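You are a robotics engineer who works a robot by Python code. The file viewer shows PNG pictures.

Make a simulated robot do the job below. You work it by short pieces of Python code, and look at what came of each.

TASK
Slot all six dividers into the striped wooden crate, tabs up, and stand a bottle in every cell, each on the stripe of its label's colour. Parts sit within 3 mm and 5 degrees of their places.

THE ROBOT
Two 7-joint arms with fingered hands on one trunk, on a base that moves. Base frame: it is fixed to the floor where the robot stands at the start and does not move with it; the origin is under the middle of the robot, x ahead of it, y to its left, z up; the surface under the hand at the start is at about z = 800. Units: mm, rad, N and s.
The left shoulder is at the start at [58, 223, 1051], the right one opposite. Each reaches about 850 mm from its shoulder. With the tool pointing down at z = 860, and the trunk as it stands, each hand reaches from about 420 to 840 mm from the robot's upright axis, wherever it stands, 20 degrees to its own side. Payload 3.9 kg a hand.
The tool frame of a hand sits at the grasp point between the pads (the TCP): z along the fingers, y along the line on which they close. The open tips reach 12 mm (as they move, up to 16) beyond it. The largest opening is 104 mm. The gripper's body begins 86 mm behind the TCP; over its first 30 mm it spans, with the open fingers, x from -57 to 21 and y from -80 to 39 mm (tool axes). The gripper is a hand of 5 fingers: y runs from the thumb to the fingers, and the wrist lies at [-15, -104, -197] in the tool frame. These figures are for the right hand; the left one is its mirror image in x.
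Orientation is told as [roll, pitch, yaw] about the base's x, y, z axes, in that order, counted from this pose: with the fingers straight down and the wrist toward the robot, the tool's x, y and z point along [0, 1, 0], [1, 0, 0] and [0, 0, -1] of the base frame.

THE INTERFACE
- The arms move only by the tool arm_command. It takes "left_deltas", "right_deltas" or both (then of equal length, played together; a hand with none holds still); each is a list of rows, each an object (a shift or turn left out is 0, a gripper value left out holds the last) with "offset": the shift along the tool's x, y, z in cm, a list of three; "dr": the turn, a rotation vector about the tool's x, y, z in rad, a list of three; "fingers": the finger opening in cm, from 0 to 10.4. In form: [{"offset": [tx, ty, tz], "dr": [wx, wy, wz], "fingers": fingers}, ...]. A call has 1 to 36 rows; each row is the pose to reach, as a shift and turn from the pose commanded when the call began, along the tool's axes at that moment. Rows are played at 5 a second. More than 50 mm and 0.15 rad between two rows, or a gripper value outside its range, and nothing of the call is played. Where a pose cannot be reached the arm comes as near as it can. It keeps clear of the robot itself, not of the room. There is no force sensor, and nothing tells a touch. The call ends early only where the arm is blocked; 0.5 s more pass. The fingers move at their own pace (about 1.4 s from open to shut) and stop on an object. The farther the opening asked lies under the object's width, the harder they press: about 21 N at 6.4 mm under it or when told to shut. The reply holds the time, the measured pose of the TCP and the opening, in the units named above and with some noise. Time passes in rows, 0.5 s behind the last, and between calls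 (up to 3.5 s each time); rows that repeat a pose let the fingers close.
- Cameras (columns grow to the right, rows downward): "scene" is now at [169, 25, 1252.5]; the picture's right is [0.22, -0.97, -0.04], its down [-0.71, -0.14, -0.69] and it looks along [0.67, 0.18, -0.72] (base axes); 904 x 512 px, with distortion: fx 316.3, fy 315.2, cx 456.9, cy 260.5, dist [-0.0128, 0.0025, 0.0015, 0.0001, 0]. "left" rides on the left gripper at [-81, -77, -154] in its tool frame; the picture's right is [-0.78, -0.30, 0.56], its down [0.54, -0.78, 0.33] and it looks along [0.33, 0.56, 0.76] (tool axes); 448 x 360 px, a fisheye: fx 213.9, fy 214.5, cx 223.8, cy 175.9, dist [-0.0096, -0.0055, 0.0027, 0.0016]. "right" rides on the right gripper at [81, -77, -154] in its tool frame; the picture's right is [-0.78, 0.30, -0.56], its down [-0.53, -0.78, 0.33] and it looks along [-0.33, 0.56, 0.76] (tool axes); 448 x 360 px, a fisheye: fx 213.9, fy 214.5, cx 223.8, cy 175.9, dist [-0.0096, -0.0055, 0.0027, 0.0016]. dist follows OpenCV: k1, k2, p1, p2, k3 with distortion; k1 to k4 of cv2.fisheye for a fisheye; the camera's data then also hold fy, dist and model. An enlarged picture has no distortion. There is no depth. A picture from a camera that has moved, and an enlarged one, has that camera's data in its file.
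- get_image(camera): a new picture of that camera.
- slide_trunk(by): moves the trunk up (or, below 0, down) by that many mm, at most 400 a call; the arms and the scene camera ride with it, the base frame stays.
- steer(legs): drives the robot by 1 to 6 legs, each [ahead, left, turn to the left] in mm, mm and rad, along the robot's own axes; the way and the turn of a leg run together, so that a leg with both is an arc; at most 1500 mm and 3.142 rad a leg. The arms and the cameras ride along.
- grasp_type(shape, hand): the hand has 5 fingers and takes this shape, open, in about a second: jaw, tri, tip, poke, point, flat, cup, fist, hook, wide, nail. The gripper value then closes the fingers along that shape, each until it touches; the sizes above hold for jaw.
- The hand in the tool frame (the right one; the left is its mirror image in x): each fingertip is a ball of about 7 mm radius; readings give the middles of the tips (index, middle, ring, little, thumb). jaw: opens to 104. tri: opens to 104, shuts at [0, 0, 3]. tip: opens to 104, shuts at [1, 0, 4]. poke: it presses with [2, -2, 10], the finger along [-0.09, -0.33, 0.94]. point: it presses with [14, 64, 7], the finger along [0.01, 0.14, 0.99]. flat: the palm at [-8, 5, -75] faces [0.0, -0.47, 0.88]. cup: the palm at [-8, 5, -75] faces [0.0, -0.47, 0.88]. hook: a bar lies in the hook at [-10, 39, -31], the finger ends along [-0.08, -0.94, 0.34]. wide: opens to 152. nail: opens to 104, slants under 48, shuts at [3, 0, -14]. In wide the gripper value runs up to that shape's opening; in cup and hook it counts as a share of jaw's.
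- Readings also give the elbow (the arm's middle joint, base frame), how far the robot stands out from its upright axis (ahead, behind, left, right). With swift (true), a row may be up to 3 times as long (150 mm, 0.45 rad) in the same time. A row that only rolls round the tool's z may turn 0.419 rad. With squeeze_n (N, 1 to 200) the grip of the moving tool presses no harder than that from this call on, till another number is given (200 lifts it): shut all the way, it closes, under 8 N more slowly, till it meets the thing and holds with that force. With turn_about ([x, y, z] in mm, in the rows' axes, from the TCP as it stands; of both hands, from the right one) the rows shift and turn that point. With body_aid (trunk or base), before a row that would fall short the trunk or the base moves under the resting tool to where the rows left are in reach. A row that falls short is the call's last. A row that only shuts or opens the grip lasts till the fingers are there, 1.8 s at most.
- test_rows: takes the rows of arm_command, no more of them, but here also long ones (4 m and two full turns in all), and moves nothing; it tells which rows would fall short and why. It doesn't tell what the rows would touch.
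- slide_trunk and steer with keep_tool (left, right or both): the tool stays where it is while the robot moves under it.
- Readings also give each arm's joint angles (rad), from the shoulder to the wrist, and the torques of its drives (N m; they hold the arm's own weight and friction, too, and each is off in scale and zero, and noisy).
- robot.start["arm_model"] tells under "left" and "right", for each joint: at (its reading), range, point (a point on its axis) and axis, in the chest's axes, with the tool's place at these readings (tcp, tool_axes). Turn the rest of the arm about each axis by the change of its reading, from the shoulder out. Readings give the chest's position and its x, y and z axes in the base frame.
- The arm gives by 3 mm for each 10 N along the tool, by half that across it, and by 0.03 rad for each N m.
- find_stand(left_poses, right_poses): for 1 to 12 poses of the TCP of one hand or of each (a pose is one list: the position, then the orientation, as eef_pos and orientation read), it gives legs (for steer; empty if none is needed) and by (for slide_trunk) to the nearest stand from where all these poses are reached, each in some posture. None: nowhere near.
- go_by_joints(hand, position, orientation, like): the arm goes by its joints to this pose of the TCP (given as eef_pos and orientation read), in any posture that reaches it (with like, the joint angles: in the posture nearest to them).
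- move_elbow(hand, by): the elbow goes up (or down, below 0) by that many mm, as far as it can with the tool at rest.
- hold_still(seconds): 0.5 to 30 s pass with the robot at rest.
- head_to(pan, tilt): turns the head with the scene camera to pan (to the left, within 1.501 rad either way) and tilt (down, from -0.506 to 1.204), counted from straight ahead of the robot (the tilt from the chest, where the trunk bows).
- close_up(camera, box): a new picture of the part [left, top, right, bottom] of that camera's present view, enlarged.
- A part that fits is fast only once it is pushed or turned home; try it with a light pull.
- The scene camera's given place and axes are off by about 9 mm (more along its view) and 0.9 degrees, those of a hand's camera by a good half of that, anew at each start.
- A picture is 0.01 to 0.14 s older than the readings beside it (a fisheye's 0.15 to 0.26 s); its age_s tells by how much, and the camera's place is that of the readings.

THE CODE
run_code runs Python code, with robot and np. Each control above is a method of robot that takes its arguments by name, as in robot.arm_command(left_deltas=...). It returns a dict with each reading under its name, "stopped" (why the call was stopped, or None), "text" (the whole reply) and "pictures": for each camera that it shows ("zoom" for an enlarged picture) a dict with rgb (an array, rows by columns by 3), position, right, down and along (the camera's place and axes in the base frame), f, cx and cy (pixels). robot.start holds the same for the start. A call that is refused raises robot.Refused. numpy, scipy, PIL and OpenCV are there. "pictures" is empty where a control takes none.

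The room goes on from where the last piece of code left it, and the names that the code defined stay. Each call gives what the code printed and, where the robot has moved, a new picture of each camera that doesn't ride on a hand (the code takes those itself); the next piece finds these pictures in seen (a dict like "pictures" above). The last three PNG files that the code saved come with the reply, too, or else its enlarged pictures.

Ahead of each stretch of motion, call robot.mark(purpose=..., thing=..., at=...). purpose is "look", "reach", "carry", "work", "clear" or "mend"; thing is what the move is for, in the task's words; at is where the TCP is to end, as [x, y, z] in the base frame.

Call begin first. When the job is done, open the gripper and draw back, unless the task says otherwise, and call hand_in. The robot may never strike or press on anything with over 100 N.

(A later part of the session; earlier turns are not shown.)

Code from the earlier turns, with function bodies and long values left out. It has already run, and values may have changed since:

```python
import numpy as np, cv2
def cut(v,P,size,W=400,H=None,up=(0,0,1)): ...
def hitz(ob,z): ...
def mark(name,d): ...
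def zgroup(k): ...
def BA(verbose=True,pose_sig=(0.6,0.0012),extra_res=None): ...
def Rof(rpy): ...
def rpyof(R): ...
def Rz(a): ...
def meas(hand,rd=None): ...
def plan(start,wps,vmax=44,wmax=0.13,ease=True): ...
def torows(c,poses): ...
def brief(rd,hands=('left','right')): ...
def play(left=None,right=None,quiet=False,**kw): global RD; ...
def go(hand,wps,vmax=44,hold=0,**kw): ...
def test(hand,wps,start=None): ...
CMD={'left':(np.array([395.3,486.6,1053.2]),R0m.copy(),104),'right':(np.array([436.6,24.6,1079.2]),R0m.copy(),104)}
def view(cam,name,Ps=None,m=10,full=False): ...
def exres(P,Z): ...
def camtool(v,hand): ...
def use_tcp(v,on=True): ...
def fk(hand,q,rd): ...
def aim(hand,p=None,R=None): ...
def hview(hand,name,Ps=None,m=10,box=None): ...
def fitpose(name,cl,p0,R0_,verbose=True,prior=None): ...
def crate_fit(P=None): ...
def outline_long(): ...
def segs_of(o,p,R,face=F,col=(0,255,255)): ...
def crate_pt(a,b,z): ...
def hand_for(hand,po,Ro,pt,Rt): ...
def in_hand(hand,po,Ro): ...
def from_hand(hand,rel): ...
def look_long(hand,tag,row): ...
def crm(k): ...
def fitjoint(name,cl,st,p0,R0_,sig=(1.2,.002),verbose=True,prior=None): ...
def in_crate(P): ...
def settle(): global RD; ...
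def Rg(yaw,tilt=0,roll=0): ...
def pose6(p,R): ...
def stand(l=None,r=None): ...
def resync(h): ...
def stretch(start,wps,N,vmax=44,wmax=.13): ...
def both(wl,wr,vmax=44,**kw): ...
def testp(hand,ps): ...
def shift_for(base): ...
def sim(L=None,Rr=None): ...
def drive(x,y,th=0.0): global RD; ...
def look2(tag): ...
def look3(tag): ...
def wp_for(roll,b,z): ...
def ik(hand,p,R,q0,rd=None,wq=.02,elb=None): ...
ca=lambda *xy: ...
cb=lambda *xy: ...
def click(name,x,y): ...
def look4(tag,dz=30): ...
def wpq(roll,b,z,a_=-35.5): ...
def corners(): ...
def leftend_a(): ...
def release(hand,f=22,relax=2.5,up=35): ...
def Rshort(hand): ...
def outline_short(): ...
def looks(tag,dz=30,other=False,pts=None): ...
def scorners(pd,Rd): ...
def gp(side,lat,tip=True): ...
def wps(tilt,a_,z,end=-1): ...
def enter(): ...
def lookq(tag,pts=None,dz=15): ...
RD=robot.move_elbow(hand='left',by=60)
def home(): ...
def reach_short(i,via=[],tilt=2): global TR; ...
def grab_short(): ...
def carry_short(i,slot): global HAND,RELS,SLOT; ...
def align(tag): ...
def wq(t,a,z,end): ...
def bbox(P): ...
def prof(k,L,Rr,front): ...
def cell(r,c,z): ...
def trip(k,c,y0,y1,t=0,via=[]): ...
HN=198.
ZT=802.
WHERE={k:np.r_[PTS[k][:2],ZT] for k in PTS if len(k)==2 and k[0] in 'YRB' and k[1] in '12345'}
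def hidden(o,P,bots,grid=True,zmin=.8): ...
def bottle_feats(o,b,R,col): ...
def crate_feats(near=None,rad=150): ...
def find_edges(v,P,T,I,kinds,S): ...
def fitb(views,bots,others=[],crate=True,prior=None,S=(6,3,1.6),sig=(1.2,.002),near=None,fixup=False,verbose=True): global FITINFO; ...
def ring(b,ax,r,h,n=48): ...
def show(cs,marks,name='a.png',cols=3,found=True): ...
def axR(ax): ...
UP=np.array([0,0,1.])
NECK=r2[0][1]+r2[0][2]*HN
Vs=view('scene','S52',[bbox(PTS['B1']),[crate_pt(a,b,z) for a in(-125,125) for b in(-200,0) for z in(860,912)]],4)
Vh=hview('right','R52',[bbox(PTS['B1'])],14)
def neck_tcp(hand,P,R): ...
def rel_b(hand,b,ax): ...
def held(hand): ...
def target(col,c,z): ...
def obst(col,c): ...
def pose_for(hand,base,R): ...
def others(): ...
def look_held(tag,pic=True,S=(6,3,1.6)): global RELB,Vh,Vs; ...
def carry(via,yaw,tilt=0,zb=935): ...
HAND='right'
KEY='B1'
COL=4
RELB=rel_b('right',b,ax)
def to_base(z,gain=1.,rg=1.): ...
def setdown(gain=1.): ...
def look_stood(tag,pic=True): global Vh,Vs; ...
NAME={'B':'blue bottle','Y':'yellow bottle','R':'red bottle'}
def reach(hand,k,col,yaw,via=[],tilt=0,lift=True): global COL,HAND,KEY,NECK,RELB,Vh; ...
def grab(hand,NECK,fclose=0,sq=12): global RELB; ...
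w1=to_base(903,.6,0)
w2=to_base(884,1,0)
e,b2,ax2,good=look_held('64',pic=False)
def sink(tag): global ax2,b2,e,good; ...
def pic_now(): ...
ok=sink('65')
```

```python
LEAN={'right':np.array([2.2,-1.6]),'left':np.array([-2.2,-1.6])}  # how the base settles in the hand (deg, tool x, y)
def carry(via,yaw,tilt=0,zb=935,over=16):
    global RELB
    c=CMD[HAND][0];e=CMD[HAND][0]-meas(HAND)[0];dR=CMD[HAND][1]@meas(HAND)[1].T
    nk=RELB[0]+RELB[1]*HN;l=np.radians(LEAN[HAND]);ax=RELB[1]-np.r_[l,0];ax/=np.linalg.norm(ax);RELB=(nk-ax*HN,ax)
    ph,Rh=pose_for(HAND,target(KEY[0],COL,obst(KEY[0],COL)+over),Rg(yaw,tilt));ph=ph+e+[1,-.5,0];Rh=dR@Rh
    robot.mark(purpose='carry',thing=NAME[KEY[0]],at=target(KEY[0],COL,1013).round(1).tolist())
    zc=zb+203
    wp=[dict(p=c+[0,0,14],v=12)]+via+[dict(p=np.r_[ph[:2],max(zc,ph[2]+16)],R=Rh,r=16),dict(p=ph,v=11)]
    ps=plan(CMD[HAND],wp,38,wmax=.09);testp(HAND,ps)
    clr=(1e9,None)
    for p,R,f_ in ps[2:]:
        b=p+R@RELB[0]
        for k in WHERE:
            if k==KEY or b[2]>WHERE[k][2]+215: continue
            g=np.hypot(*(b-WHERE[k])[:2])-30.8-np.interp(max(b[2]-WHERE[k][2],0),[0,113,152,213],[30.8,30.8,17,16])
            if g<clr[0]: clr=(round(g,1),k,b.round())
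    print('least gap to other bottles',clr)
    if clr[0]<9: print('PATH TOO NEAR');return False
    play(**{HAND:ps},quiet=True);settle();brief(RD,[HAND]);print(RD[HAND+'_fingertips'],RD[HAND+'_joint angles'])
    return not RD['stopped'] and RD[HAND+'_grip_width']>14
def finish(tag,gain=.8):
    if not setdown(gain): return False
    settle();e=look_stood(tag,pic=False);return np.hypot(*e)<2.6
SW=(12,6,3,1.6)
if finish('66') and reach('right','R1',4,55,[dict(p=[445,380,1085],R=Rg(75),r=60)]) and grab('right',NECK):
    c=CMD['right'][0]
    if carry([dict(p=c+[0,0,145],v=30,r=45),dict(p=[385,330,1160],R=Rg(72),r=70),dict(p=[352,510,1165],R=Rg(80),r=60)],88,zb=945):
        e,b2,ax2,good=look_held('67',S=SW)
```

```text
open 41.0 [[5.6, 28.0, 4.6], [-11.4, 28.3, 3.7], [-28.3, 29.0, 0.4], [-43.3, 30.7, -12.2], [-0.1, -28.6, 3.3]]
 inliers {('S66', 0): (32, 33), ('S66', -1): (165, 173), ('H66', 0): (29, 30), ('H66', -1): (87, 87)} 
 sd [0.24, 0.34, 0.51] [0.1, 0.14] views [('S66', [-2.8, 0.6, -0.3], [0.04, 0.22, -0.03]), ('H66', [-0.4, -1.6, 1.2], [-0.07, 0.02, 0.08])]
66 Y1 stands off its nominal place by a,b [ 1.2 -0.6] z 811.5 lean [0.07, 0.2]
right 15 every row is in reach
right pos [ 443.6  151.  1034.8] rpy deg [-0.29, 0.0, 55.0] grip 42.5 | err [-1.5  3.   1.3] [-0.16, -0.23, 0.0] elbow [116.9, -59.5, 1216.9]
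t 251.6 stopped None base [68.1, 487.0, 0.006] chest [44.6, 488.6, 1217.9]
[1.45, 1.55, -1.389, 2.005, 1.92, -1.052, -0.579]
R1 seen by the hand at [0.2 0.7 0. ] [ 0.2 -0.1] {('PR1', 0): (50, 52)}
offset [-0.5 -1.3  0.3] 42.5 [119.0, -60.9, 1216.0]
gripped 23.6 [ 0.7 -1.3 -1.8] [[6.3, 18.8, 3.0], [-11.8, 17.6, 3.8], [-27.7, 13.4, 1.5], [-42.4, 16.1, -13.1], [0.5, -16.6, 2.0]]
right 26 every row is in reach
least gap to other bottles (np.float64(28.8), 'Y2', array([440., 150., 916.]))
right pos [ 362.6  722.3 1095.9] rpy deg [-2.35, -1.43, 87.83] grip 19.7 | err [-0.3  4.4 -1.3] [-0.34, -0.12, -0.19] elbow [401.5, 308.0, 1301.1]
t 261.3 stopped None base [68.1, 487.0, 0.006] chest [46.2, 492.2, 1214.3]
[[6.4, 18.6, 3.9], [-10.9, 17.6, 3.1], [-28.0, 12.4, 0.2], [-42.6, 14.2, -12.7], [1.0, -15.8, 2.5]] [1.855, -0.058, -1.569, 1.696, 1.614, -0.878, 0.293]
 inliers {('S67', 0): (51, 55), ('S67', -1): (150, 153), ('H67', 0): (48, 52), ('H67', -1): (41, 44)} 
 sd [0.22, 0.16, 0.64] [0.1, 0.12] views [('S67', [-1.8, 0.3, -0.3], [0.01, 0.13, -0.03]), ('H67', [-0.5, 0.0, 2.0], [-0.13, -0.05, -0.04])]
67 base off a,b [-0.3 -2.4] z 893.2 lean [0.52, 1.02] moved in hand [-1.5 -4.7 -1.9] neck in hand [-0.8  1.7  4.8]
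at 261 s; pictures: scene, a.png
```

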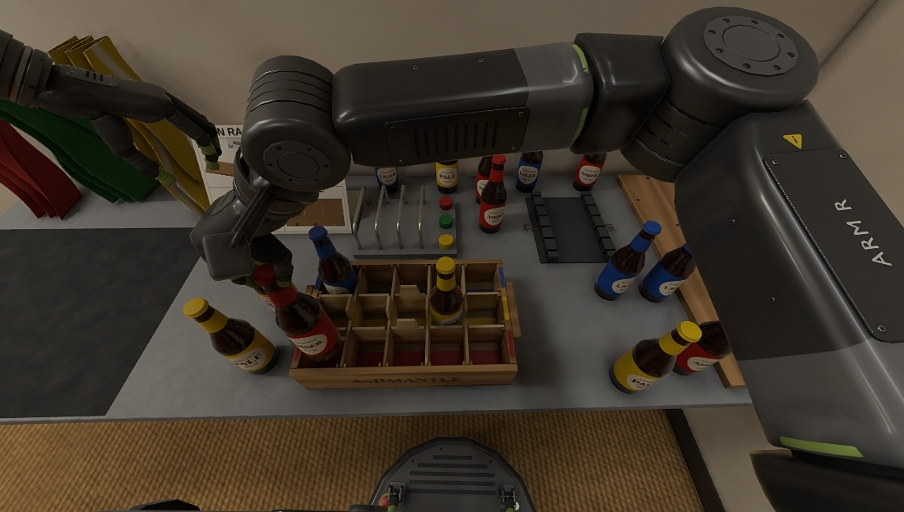

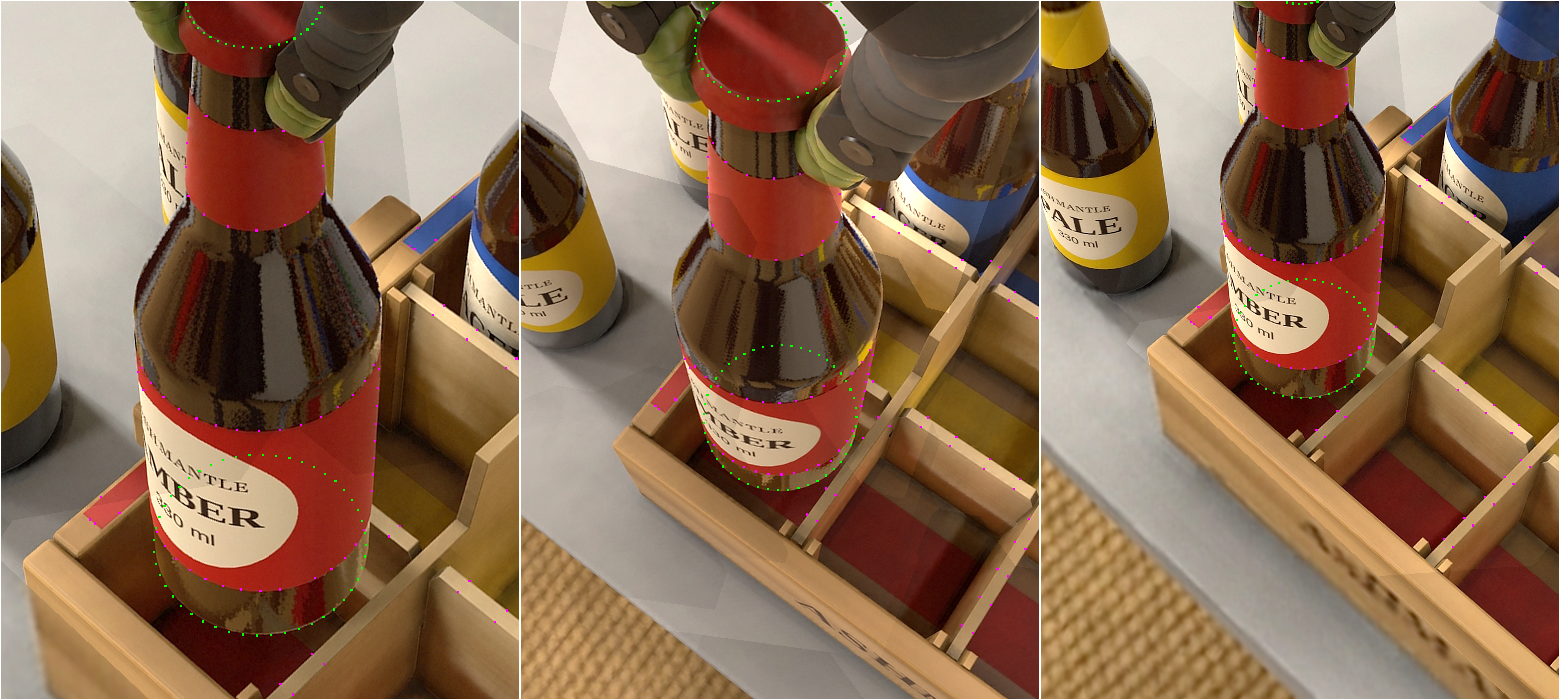

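```python
def insert(tag):
    global e,b2,ax2,good
    zo=obst(KEY[0],COL)
    if not good or np.abs(e[:2]).max()>16: return False
    tabs=zo>890
    idx=[0,1] if not tabs else ([1] if KEY[0]=='Y' else [])+([0] if COL==2 else [])
    if not(tabs and np.abs(e[idx]).max()<1.6):
        for n in range(3):
            big=np.degrees(np.hypot(*ax2[:2]))>1.2 and n==0
            w=to_base(zo+4.5-.5*n,1 if np.abs(e[:2]).max()>3 else .85,.7 if big else 0)
            play(**{HAND:plan(CMD[HAND],[dict(**w,v=6)],wmax=.025)},quiet=True);settle()
            e,b2,ax2,good=look_held(tag+'c%d'%n,pic=False)
            if not good: return False
            if np.abs(e[idx]).max()<1.8: break
        else: return False
    if tabs:
        go(HAND,[dict(**to_base(zo-7,.6,0),v=5),dict(**to_base(884,.9,0),v=8)],quiet=True);settle()
        e,b2,ax2,good=look_held(tag+'d',pic=False)
        if not good or b2[2]>888: return False
        if KEY[0]=='Y' and COL==2: pass
        elif np.abs(e[1-idx[0]])>=1.9:
            play(**{HAND:plan(CMD[HAND],[dict(**to_base(883,.85,0),v=4)],wmax=.025)},quiet=True);settle()
            e,b2,ax2,good=look_held(tag+'e',pic=False)
        free=[i for i in(0,1) if i not in idx]
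        if not good or (free and np.abs(e[free]).max()>=2.0): return False
    go(HAND,[dict(**to_base(869,.5,0),v=5)],quiet=True);settle()
    e,b2,ax2,good=look_held(tag+'a',pic=False)
    if not(good and b2[2]<873 and np.abs(e[:2]).max()<4.5): print('not in');return False
    go(HAND,[dict(**to_base(816,.5,0),v=13)],quiet=True);settle();brief(RD,[HAND]);print(RD[HAND+'_fingertips'])
    e,b2,ax2,good=look_held(tag+'b',pic=False);return good and b2[2]<821
ok=insert('68');print(ok)
if ok: ok=finish('69');print(ok);b2=WHERE[KEY];ax2=UP
pic_now()
```

```text
inliers {('S68c0', 0): (52, 54), ('S68c0', -1): (150, 151), ('H68c0', 0): (50, 52), ('H68c0', -1): (41, 44)} 
 sd [0.19, 0.15, 0.59] [0.09, 0.11] views [('S68c0', [-2.0, 0.1, -0.1], [-0.01, 0.14, -0.03]), ('H68c0', [-0.3, -0.9, 3.2], [-0.1, 0.01, 0.0])]
68c0 base off a,b [-1.2 -1.7] z 885.4 lean [0.66, 1.04] moved in hand [ 0.   1.1 -0.8] neck in hand [-1.2  2.9  5.7]
 inliers {('S68a', 0): (53, 55), ('S68a', -1): (153, 155), ('H68a', 0): (50, 52), ('H68a', -1): (43, 46)} 
 sd [0.19, 0.14, 0.55] [0.09, 0.1] views [('S68a', [-2.0, 0.5, -0.1], [0.03, 0.14, -0.02]), ('H68a', [-1.4, -2.0, 3.2], [-0.07, -0.04, 0.05])]
68a base off a,b [-2.7 -0.6] z 868.9 lean [0.9, 1.08] moved in hand [-2.1  0.8 -0.5] neck in hand [0.1 3.8 6.1]
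right pos [ 363.5  723.5 1019. ] rpy deg [-2.35, -1.43, 87.89] grip 19.7 | err [-1.5  2.3  0.2] [-0.34, -0.12, -0.14] elbow [409.2, 312.2, 1232.3]
t 267.2 stopped None base [68.1, 487.0, 0.006] chest [48.4, 491.6, 1218.2]
[[6.4, 18.6, 3.9], [-10.9, 17.6, 3.1], [-28.0, 12.4, 0.2], [-42.6, 14.2, -12.7], [1.0, -15.8, 2.5]]
 inliers {('S68b', 0): (29, 31), ('S68b', -1): (149, 151), ('H68b', 0): (37, 40), ('H68b', -1): (41, 42)} 
 sd [0.3, 0.25, 0.85] [0.16, 0.18] views [('S68b', [-2.4, 0.3, -0.2], [0.02, 0.18, -0.03]), ('H68b', [-0.7, -1.2, 2.7], [-0.06, -0.01, 0.07])]
68b base off a,b [-1.4 -0.3] z 815.0 lean [1.23, 1.16] moved in hand [-0.1 -1.1 -0.1] neck in hand [-1.   2.9  6.3]
True
open 42.1 [[6.6, 28.2, 4.3], [-10.4, 27.9, 4.3], [-28.0, 27.5, 1.3], [-43.8, 31.1, -12.4], [-0.1, -29.4, 2.2]]
 inliers {('S69', 0): (25, 28), ('S69', -1): (148, 152), ('H69', 0): (37, 40), ('H69', -1): (43, 44)} 
 sd [0.26, 0.22, 0.65] [0.11, 0.08] views [('S69', [-2.3, 0.4, -0.1], [0.02, 0.18, -0.03]), ('H69', [-0.9, -2.2, 2.6], [-0.08, 0.04, -0.02])]
69 R1 stands off its nominal place by a,b [-0.4  0.5] z 811.0 lean [0.08, 0.02]
True
at 271 s; pictures: scene, a.png
```

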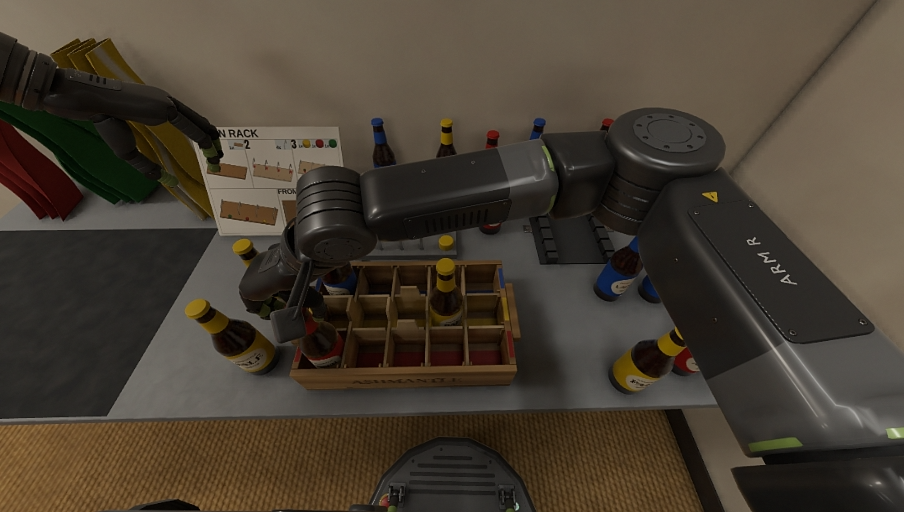

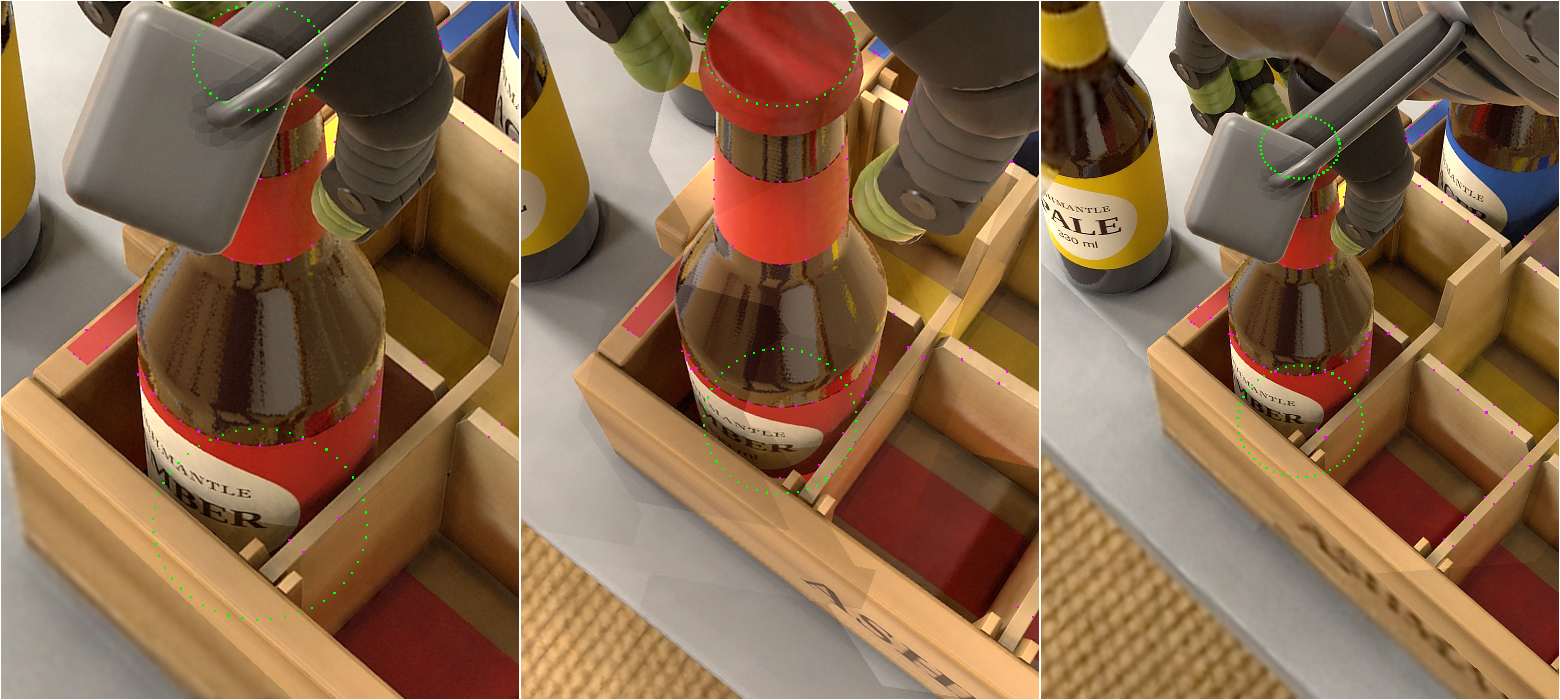

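```python
LEAN={'right':np.array([2.6,-2.3]),'left':np.array([-2.6,-2.3])}
_fitb=fitb
def fitb(*a,verbose=False,**k): return _fitb(*a,verbose=verbose,**k)
def job(tag,hand,k,col,yaw0,via0,via1,yaw1,tilt=0,zb=938,lift=True):
    global e,b2,ax2,good
    if not reach(hand,k,col,yaw0,via0,tilt,lift): print('REACH FAILED');return False
    if not grab(hand,NECK): print('GRAB FAILED');return False
    return deliver(tag,via1,yaw1,tilt,zb)
def deliver(tag,via1,yaw1,tilt=0,zb=938):
    global e,b2,ax2,good
    if not carry(via1(CMD[HAND][0]),yaw1,tilt,zb=zb,over=926-obst(KEY[0],COL)): print('CARRY FAILED');return False
    e,b2,ax2,good=look_held(tag,pic=False,S=SW);print(FITINFO['inl'])
    ok=insert(tag)
    if ok:
        ok=finish(tag+'f');b2=WHERE[KEY];ax2=UP
    else: print('INSERT STOPPED',FITINFO['inl'],FITINFO['sd'][:3])
    pic_now();return ok
print(job('70','right','B2',1,35,[dict(p=[400,560,1085],R=Rg(75),r=70)],lambda c:[dict(p=c+[0,0,140],v=30,r=55),dict(p=[535,390,1145],R=Rg(58),r=60)],80))
```

```text
right 20 every row is in reach
right pos [ 546.9  147.4 1034.5] rpy deg [0.06, -0.23, 35.24] grip 44.1 | err [-1.7 -0.2  1. ] [0.18, -0.15, 0.24] elbow [189.5, -45.7, 1215.8]
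t 276.0 stopped None base [68.1, 487.0, 0.006] chest [45.9, 489.7, 1218.5]
[1.538, 1.316, -1.471, 1.784, 1.672, -0.983, -0.168]
B2 seen by the hand at [ 0.4 -1.5  0.1] [ 0.1 -0. ] {('PB2', 0): (51, 51)}
offset [-0.9  1.   0.4] 44.1 [196.2, -44.9, 1212.0]
gripped 18.5 [-0.6  0.8  0. ] [[6.4, 18.7, 5.0], [-11.1, 18.4, 4.6], [-27.6, 12.3, 0.4], [-43.0, 14.6, -12.0], [0.1, -16.1, 2.8]]
right 18 every row is in reach
least gap to other bottles (np.float64(11.8), 'Y1', array([519., 515., 925.]))
right pos [ 514.2  513.8 1127.8] rpy deg [-2.41, -2.23, 79.76] grip 18.8 | err [-1.7  0.8  0.1] [-0.13, -0.04, -0.06] elbow [378.0, 130.7, 1257.3]
t 285.1 stopped None base [68.1, 487.0, 0.006] chest [47.4, 490.2, 1213.5]
[[5.8, 17.0, 4.0], [-10.3, 18.0, 4.7], [-27.6, 12.3, 0.4], [-43.0, 14.6, -12.0], [0.1, -16.1, 2.8]] [1.726, 0.501, -1.419, 1.698, 1.801, -1.084, -0.188]
70 base off a,b [-0.  -0.5] z 924.2 lean [0.32, 0.07] moved in hand [-1.4  1.7 -1.2] neck in hand [-2.1  3.4  5.9]
{('S70', 0): (47, 47), ('S70', -1): (146, 150), ('H70', 0): (45, 45), ('H70', -1): (64, 64)}
70c0 base off a,b [-0.9 -0.5] z 885.9 lean [0.24, 0.2] moved in hand [-0.9 -1.   2.1] neck in hand [-1.1  3.4  3.7]
70a base off a,b [ 1.4 -0.8] z 868.0 lean [0.07, 0.16] moved in hand [ 1.5  0.1 -2.2] neck in hand [-1.9  3.4  6. ]
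right pos [ 514.2  514.6 1017.8] rpy deg [-2.41, -2.41, 79.81] grip 18.1 | err [-1.4  0.6 -1. ] [0.04, -0.08, -0.0] elbow [380.2, 122.3, 1206.1]
t 291.7 stopped None base [68.1, 487.0, 0.006] chest [48.0, 491.1, 1214.3]
[[5.8, 17.0, 4.0], [-9.8, 17.4, 3.2], [-27.6, 12.3, 0.4], [-43.0, 14.6, -12.0], [0.2, -16.5, 3.9]]
70b base off a,b [-0.9 -1.3] z 815.4 lean [0.46, 0.35] moved in hand [-1.5 -1.4  1.4] neck in hand [-1.9  2.7  4.6]
open 40.0 [[5.5, 28.1, 4.1], [-10.2, 27.6, 4.1], [-28.2, 28.4, 1.6], [-42.9, 29.6, -12.3], [0.3, -29.3, 3.3]]
70f B2 stands off its nominal place by a,b [-0.7  0.7] z 811.5 lean [0.05, 0.16]
True
at 295 s; pictures: scene, a.png
```

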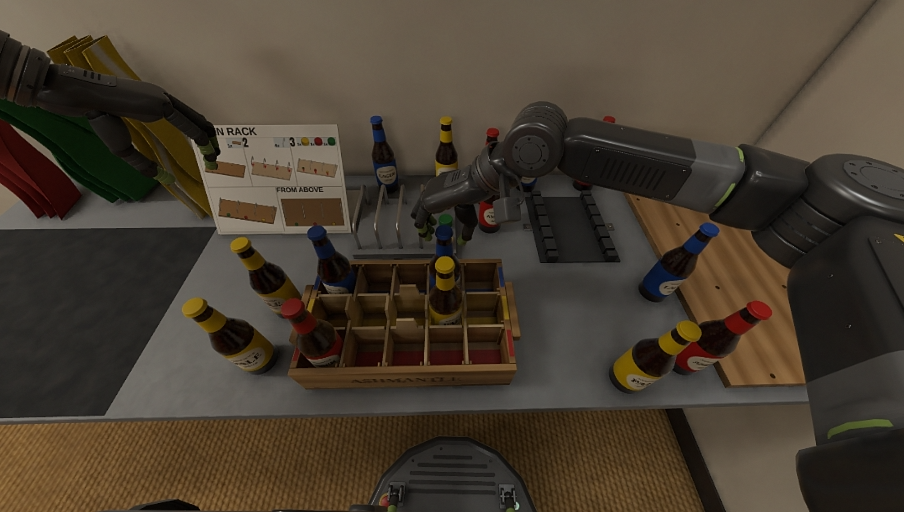

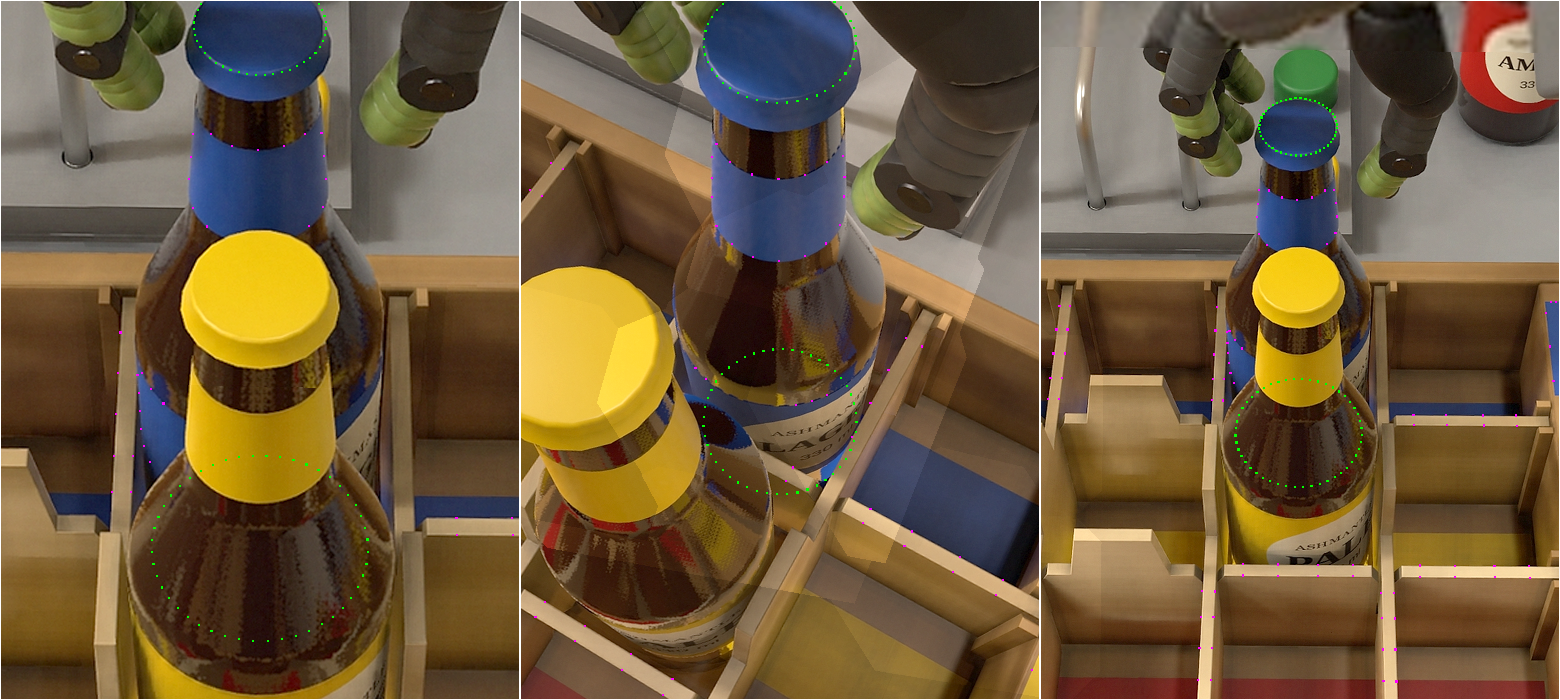

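```python
print(job('71','right','B3',0,25,[],lambda c:[dict(p=c+[0,0,135],v=30,r=65)],78))
```

```text
right 17 every row is in reach
right pos [ 545.9   46.4 1034.3] rpy deg [-0.17, -0.06, 24.98] grip 42.5 | err [-0.9  1.3  0.8] [-0.13, -0.12, -0.02] elbow [157.8, -57.0, 1218.4]
t 299.9 stopped None base [68.1, 487.0, 0.006] chest [44.8, 488.8, 1221.7]
[1.452, 1.419, -1.382, 1.628, 1.709, -1.002, -0.265]
B3 seen by the hand at [ 0.4 -0.3  0.5] [ 0.1 -0.2] {('PB3', 0): (45, 45)}
offset [-0.1  0.9  1.5] 42.5 [160.8, -52.8, 1211.4]
gripped 19.7 [ 1.2 -0.7  0.5] [[5.8, 18.9, 4.5], [-10.8, 19.8, 3.7], [-28.1, 13.8, 1.3], [-43.0, 15.3, -11.5], [1.4, -15.4, 3.0]]
right 18 every row is in reach
least gap to other bottles (np.float64(11.7), 'B2', array([520., 445., 924.]))
right pos [ 519.3  442.3 1126.4] rpy deg [-2.64, -2.23, 77.75] grip 19.8 | err [ 0.6  0.2 -0.9] [-0.22, 0.03, -0.32] elbow [357.1, 75.2, 1234.8]
t 308.5 stopped None base [68.1, 487.0, 0.006] chest [46.8, 491.3, 1223.3]
[[7.0, 16.1, 4.5], [-11.0, 19.4, 3.9], [-28.2, 13.4, 1.9], [-43.0, 15.3, -11.5], [-0.6, -15.5, 1.8]] [1.606, 0.675, -1.286, 1.775, 1.775, -1.18, -0.258]
71 base off a,b [-2.5 -1.6] z 924.4 lean [1.44, 0.49] moved in hand [-3.3 -0.   1.1] neck in hand [-2.   3.8  4.3]
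{('S71', 0): (54, 56), ('S71', -1): (137, 139), ('H71', 0): (45, 48), ('H71', -1): (53, 53)}
71c0 base off a,b [-0.7  0.8] z 886.5 lean [-0.38, -0.07] moved in hand [ 1.9 -1.4  1.3] neck in hand [-2.3  2.1  3. ]
71a base off a,b [-2.2  0.2] z 866.8 lean [0.9, -0.15] moved in hand [-2.7  1.1 -3.3] neck in hand [-3.7  3.1  6.4]
right pos [ 517.7  443.  1019.1] rpy deg [-3.72, -2.92, 77.86] grip 19.9 | err [-1.   1.   0.4] [-0.11, -0.17, -0.26] elbow [345.7, 65.7, 1181.5]
t 315.4 stopped None base [68.1, 487.0, 0.006] chest [46.7, 491.2, 1223.7]
[[6.2, 17.4, 3.9], [-11.0, 19.4, 3.9], [-28.2, 13.4, 1.9], [-43.0, 15.3, -11.5], [-0.1, -15.1, 3.1]]
71b base off a,b [ 1.2 -0.3] z 814.6 lean [0.78, 0.27] moved in hand [ 1.8 -0.5 -0.5] neck in hand [-4.7  4.4  7. ]
open 40.8 [[4.8, 28.6, 3.2], [-10.7, 28.4, 4.2], [-27.8, 29.0, 0.7], [-42.6, 30.3, -11.6], [-1.4, -28.4, 2.9]]
71f B3 stands off its nominal place by a,b [0.4 0.4] z 810.6 lean [0.45, 0.06]
True
at 319 s; pictures: scene, a.png
```

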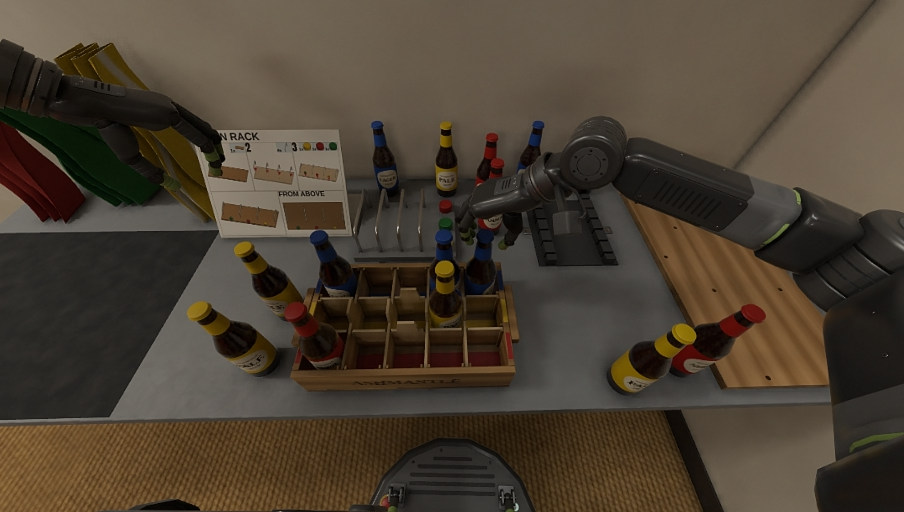

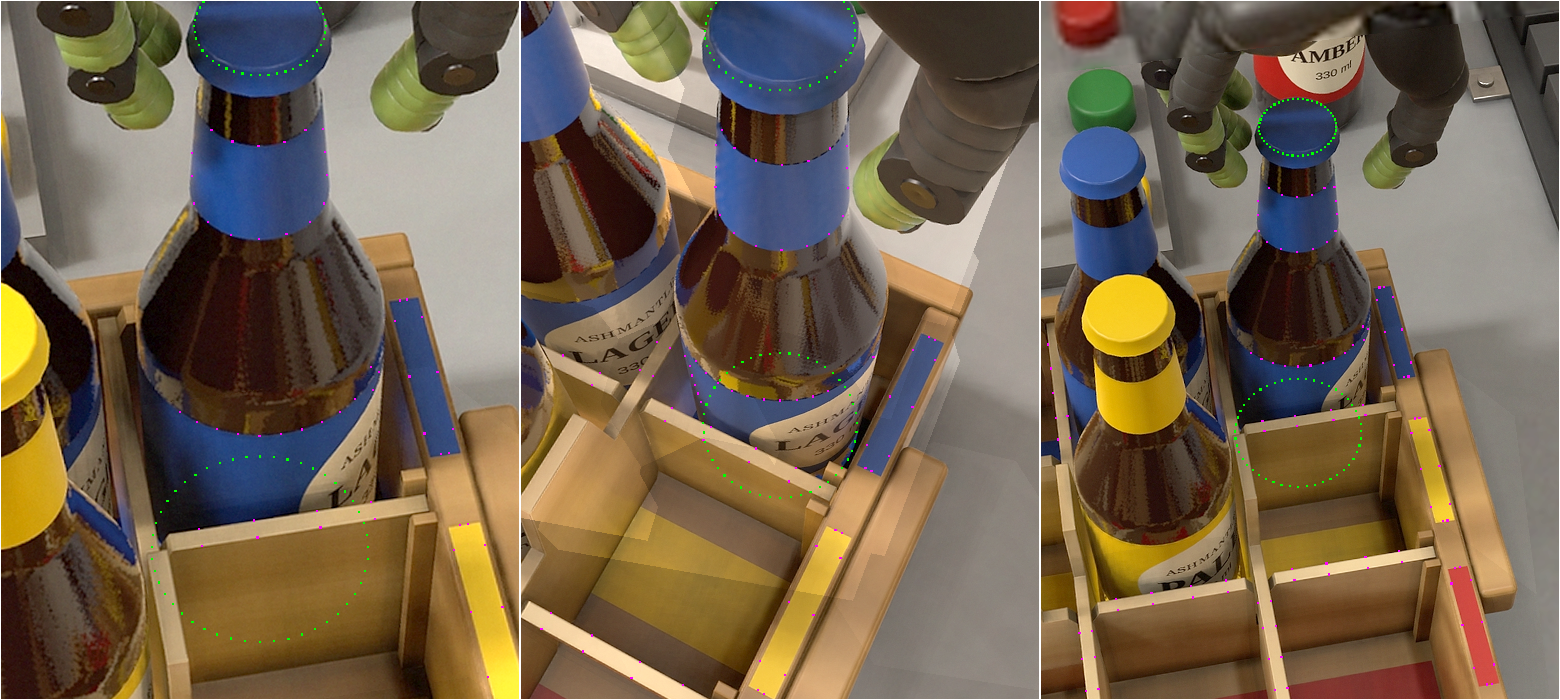

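```python
print(job('72','right','Y2',0,70,[],lambda c:[dict(p=c+[0,0,135],v=30,r=60)],92))
```

```text
right 14 every row is in reach
right pos [ 347.3  164.7 1034.8] rpy deg [-0.23, -0.11, 70.07] grip 43.2 | err [-0.7  0.4  1.3] [0.03, -0.25, 0.07] elbow [48.2, -59.5, 1232.6]
t 323.0 stopped None base [68.1, 487.0, 0.006] chest [45.1, 489.4, 1218.7]
[1.368, 1.761, -1.335, 2.232, 2.087, -1.1, -0.859]
Y2 seen by the hand at [ 0.4 -2.6  0.4] [ 0.2 -0. ] {('PY2', 0): (47, 49)}
offset [-0.5  1.1  0. ] 43.2 [48.9, -57.5, 1231.6]
gripped 20.3 [ 1.3  0.1 -0.3] [[6.1, 19.1, 4.1], [-11.2, 16.9, 4.0], [-28.3, 12.2, -0.2], [-43.4, 14.3, -12.7], [-0.1, -17.1, 3.6]]
right 15 every row is in reach
least gap to other bottles (np.float64(10.9), 'B3', array([448., 440., 925.]))
right pos [ 445.3  439.8 1129.9] rpy deg [-2.64, -2.35, 91.73] grip 18.0 | err [-2.6  2.1  2.2] [-0.05, -0.11, -0.25] elbow [343.4, 61.2, 1229.3]
t 331.8 stopped None base [68.1, 487.0, 0.006] chest [46.4, 488.9, 1217.5]
[[6.0, 17.9, 4.5], [-11.0, 16.1, 5.4], [-28.4, 11.7, 0.1], [-43.5, 13.3, -12.3], [-0.1, -17.1, 3.6]] [1.588, 0.738, -1.225, 1.951, 1.906, -1.23, -0.377]
72 base off a,b [-1.8 -5.6] z 924.1 lean [0.47, 1.65] moved in hand [ 1.  -5.5 -3.6] neck in hand [-2.9  1.8  8.2]
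{('S72', 0): (56, 56), ('S72', -1): (117, 119), ('H72', 0): (50, 53), ('H72', -1): (63, 63)}
72c0 base off a,b [-2.4 -0.6] z 917.0 lean [0.3, 0.54] moved in hand [-3.9 -0.8  3.8] neck in hand [0.4 1.3 4.1]
72d base off a,b [0.1 0.2] z 881.6 lean [0.29, 0.55] moved in hand [ 2.   1.3 -1.4] neck in hand [-1.5  2.6  5.7]
72a base off a,b [-1.9 -0.5] z 868.7 lean [0.81, 0.51] moved in hand [-3.   0.9  0.6] neck in hand [-0.6  3.   5.1]
right pos [ 449.8  442.1 1021.1] rpy deg [-3.04, -3.32, 91.85] grip 17.9 | err [-1.4  1.9  1.7] [-0.21, -0.14, -0.16] elbow [327.9, 51.8, 1170.6]
t 340.1 stopped None base [68.1, 487.0, 0.006] chest [45.7, 489.6, 1222.0]
[[5.9, 17.0, 3.6], [-10.5, 16.1, 5.2], [-28.4, 11.7, 0.1], [-43.5, 13.3, -12.3], [-1.2, -17.4, 3.1]]
72b base off a,b [0.3 2.6] z 815.1 lean [0.85, -0.27] moved in hand [ 0.7  1.  -3.1] neck in hand [-1.3  1.1  8.2]
open 41.8 [[5.4, 27.9, 3.1], [-10.8, 28.7, 4.3], [-27.7, 29.2, 0.1], [-43.8, 31.8, -11.4], [-0.3, -29.6, 3.1]]
72f Y2 stands off its nominal place by a,b [ 0.7 -0.3] z 811.7 lean [0.09, -0.01]
True
at 344 s; pictures: scene, a.png
```

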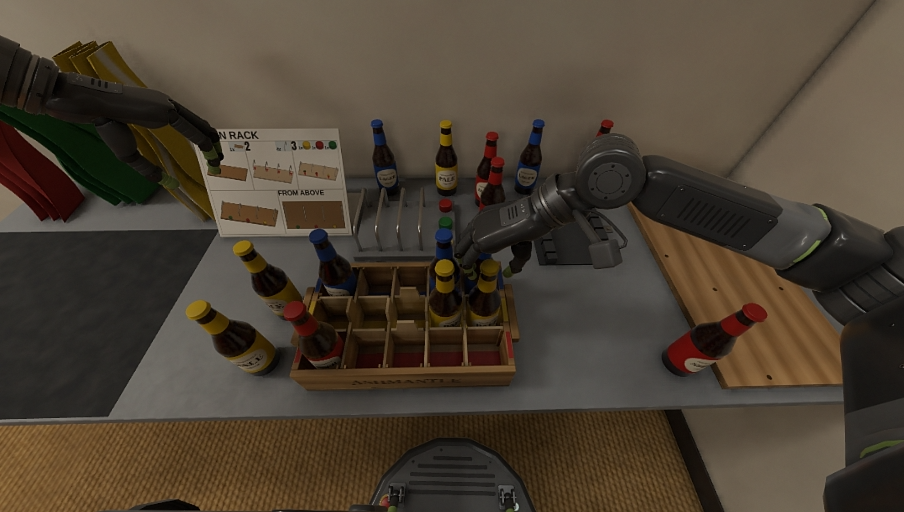

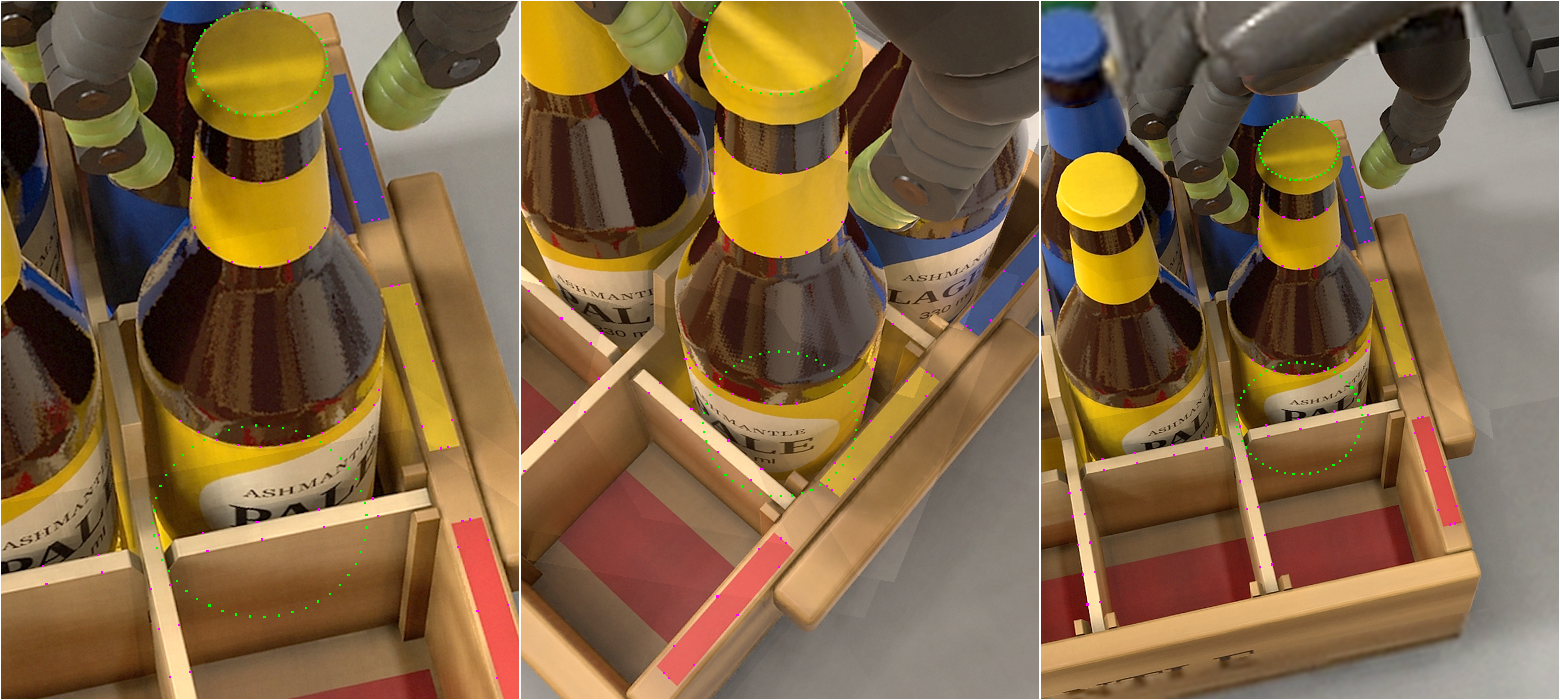

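```python
print(job('73','right','R2',0,50,[],lambda c:[dict(p=c+[0,0,135],v=30,r=65),dict(p=[368,330,1143],R=Rg(80),r=50)],92))
```

```text
right 15 every row is in reach
right pos [ 383.2   46.2 1034.6] rpy deg [-0.34, -0.06, 50.08] grip 43.0 | err [-0.8  1.2  1.1] [-0.18, -0.3, 0.08] elbow [23.6, -55.9, 1240.8]
t 348.2 stopped None base [68.1, 487.0, 0.006] chest [44.0, 488.2, 1220.6]
[1.342, 1.836, -1.347, 1.934, 2.112, -1.089, -0.894]
R2 seen by the hand at [ 0.5 -0.9  0. ] [ 0.1 -0.1] {('PR2', 0): (56, 57)}
offset [ 0.1 -0.  -0.3] 43.0 [27.1, -56.5, 1240.6]
gripped 19.8 [ 0.4  0.5 -0.1] [[6.9, 15.5, 3.6], [-10.0, 17.3, 4.9], [-27.8, 9.7, 0.9], [-42.9, 13.6, -12.5], [0.3, -16.5, 1.1]]
right 18 every row is in reach
least gap to other bottles (np.float64(10.9), 'Y2', array([377., 437., 926.]))
right pos [ 374.6  435.2 1128. ] rpy deg [-2.86, -2.29, 91.9] grip 18.7 | err [-1.3  1.7 -0. ] [-0.27, -0.3, -0.08] elbow [327.1, 45.5, 1216.7]
t 357.1 stopped None base [68.1, 487.0, 0.006] chest [45.9, 489.9, 1220.9]
[[7.5, 14.4, 3.6], [-10.0, 17.3, 4.9], [-27.8, 9.7, 0.9], [-42.9, 13.6, -12.5], [1.1, -17.2, 2.7]] [1.534, 0.81, -1.134, 2.218, 1.859, -1.223, -0.176]
73 base off a,b [-2.8 -1.4] z 924.5 lean [0.72, 0.12] moved in hand [-2.6 -0.5 -1.1] neck in hand [-1.9  1.7  5.7]
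{('S73', 0): (50, 52), ('S73', -1): (97, 99), ('H73', 0): (46, 49), ('H73', -1): (35, 36)}
73c0 base off a,b [ 1.3 -0.3] z 884.2 lean [0.43, 0.09] moved in hand [ 2.4  0.8 -0.5] neck in hand [-3.3  2.3  6.3]
73a base off a,b [-1.4 -1.5] z 869.1 lean [1.09, 0.48] moved in hand [-2.1 -2.6  0.8] neck in hand [-3.5  1.1  5.5]
right pos [ 376.   436.9 1019.9] rpy deg [-2.86, -2.29, 91.9] grip 17.9 | err [-2.3  1.2  0.4] [-0.27, -0.3, -0.08] elbow [311.7, 34.4, 1162.1]
t 363.6 stopped None base [68.1, 487.0, 0.006] chest [45.3, 488.7, 1219.7]
[[7.5, 16.7, 4.0], [-10.0, 17.3, 4.9], [-27.8, 9.7, 0.9], [-42.9, 13.6, -12.5], [0.7, -16.8, 3.1]]
73b base off a,b [-0.1 -1. ] z 814.5 lean [1.04, 0.61] moved in hand [ 1.   0.6 -2.2] neck in hand [-4.2  2.1  7.8]
open 42.2 [[7.3, 28.3, 3.8], [-10.5, 28.0, 4.9], [-27.6, 27.9, 1.5], [-42.2, 29.2, -12.1], [-0.3, -29.0, 2.8]]
73f R2 stands off its nominal place by a,b [ 0.5 -0.8] z 811.6 lean [0.1, 0.05]
True
at 367 s; pictures: scene, a.png
```

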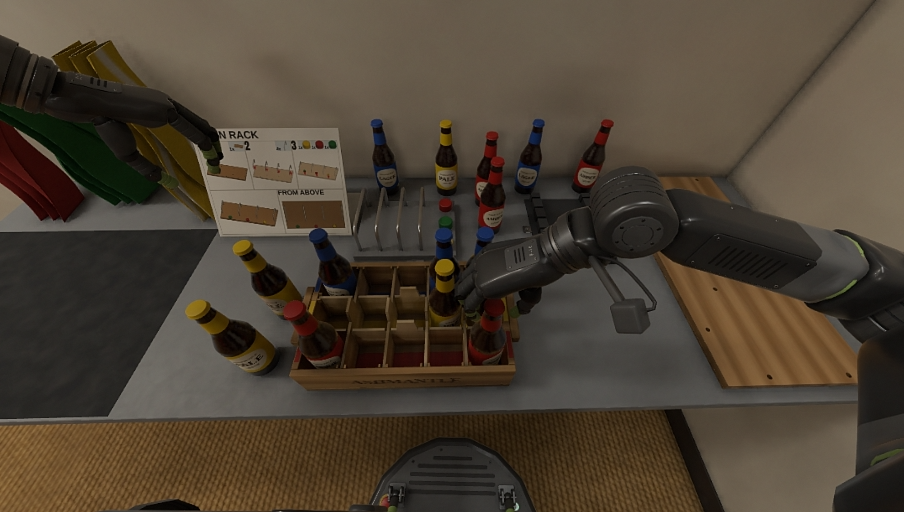

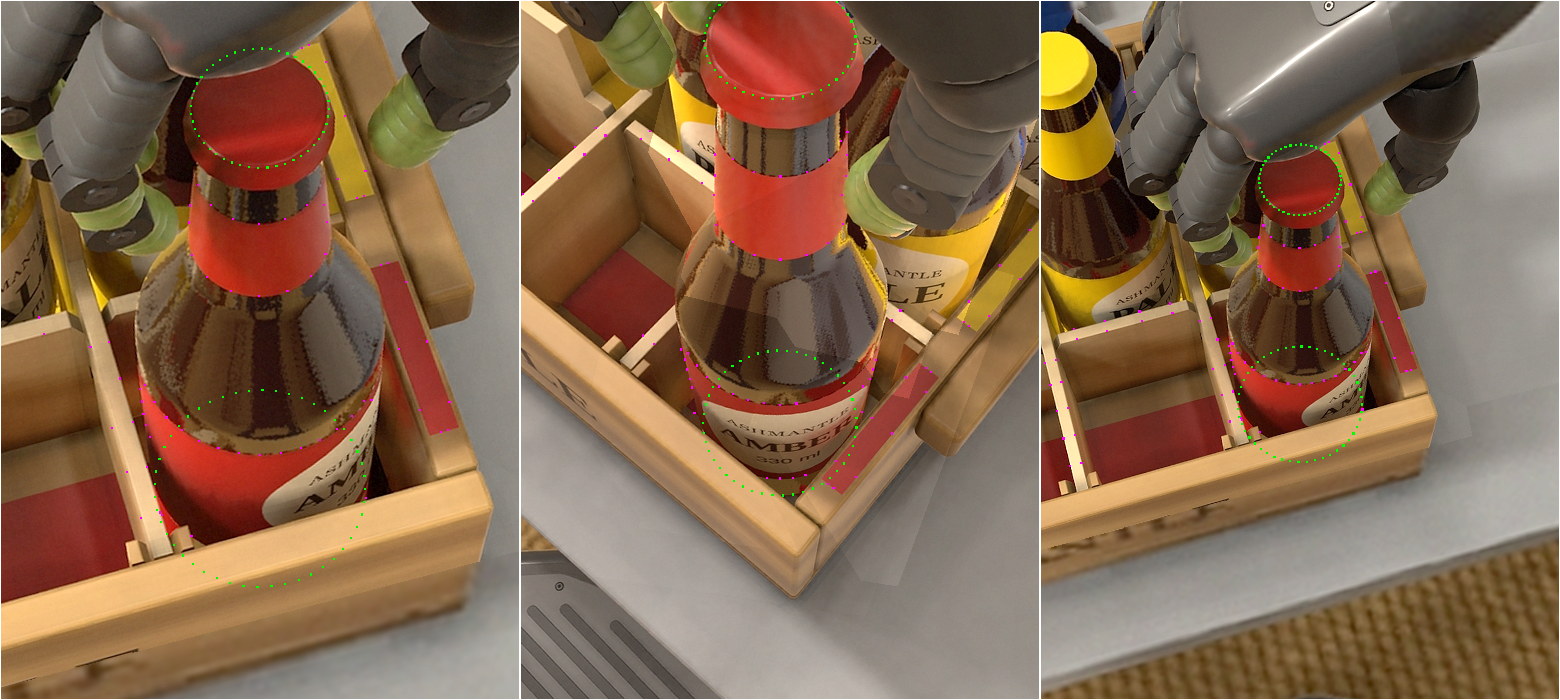

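```python
print(job('74','right','R3',1,18,[dict(p=[520,400,1088],R=Rg(58),r=70)],lambda c:[dict(p=c+[0,0,142],v=30,r=55),dict(p=[590,605,1155],R=Rg(45),r=75),dict(p=[375,600,1155],R=Rg(82),r=55)],92,zb=945))
```

```text
right 17 every row is in reach
right pos [ 742.3  413.9 1034.8] rpy deg [-0.11, -0.11, 18.05] grip 43.1 | err [-0.4  0.8  1.3] [-0.07, -0.14, 0.05] elbow [406.0, 183.5, 1207.9]
t 371.9 stopped None base [68.1, 487.0, 0.006] chest [46.0, 490.7, 1219.2]
[1.531, 0.321, -1.41, 1.038, 1.182, -1.073, 0.456]
R3 seen by the hand at [ 0.  -0.8 -0. ] [ 0.2 -0. ] {('PR3', 0): (52, 52)}
offset [-0.4  1.6  1.4] 43.1 [403.4, 182.1, 1189.2]
gripped 21.7 [-0.6  0.3 -0.4] [[6.2, 17.8, 4.4], [-10.9, 18.1, 4.1], [-27.6, 11.6, 0.0], [-43.1, 14.2, -11.3], [1.0, -16.6, 2.2]]
right 24 every row is in reach
least gap to other bottles (np.float64(7.7), 'R2', array([375., 507., 925.]))
PATH TOO NEAR
CARRY FAILED
False
at 376 s; pictures: scene, 2099_zoom.png, 2100_zoom.png, 2101_zoom.png
```

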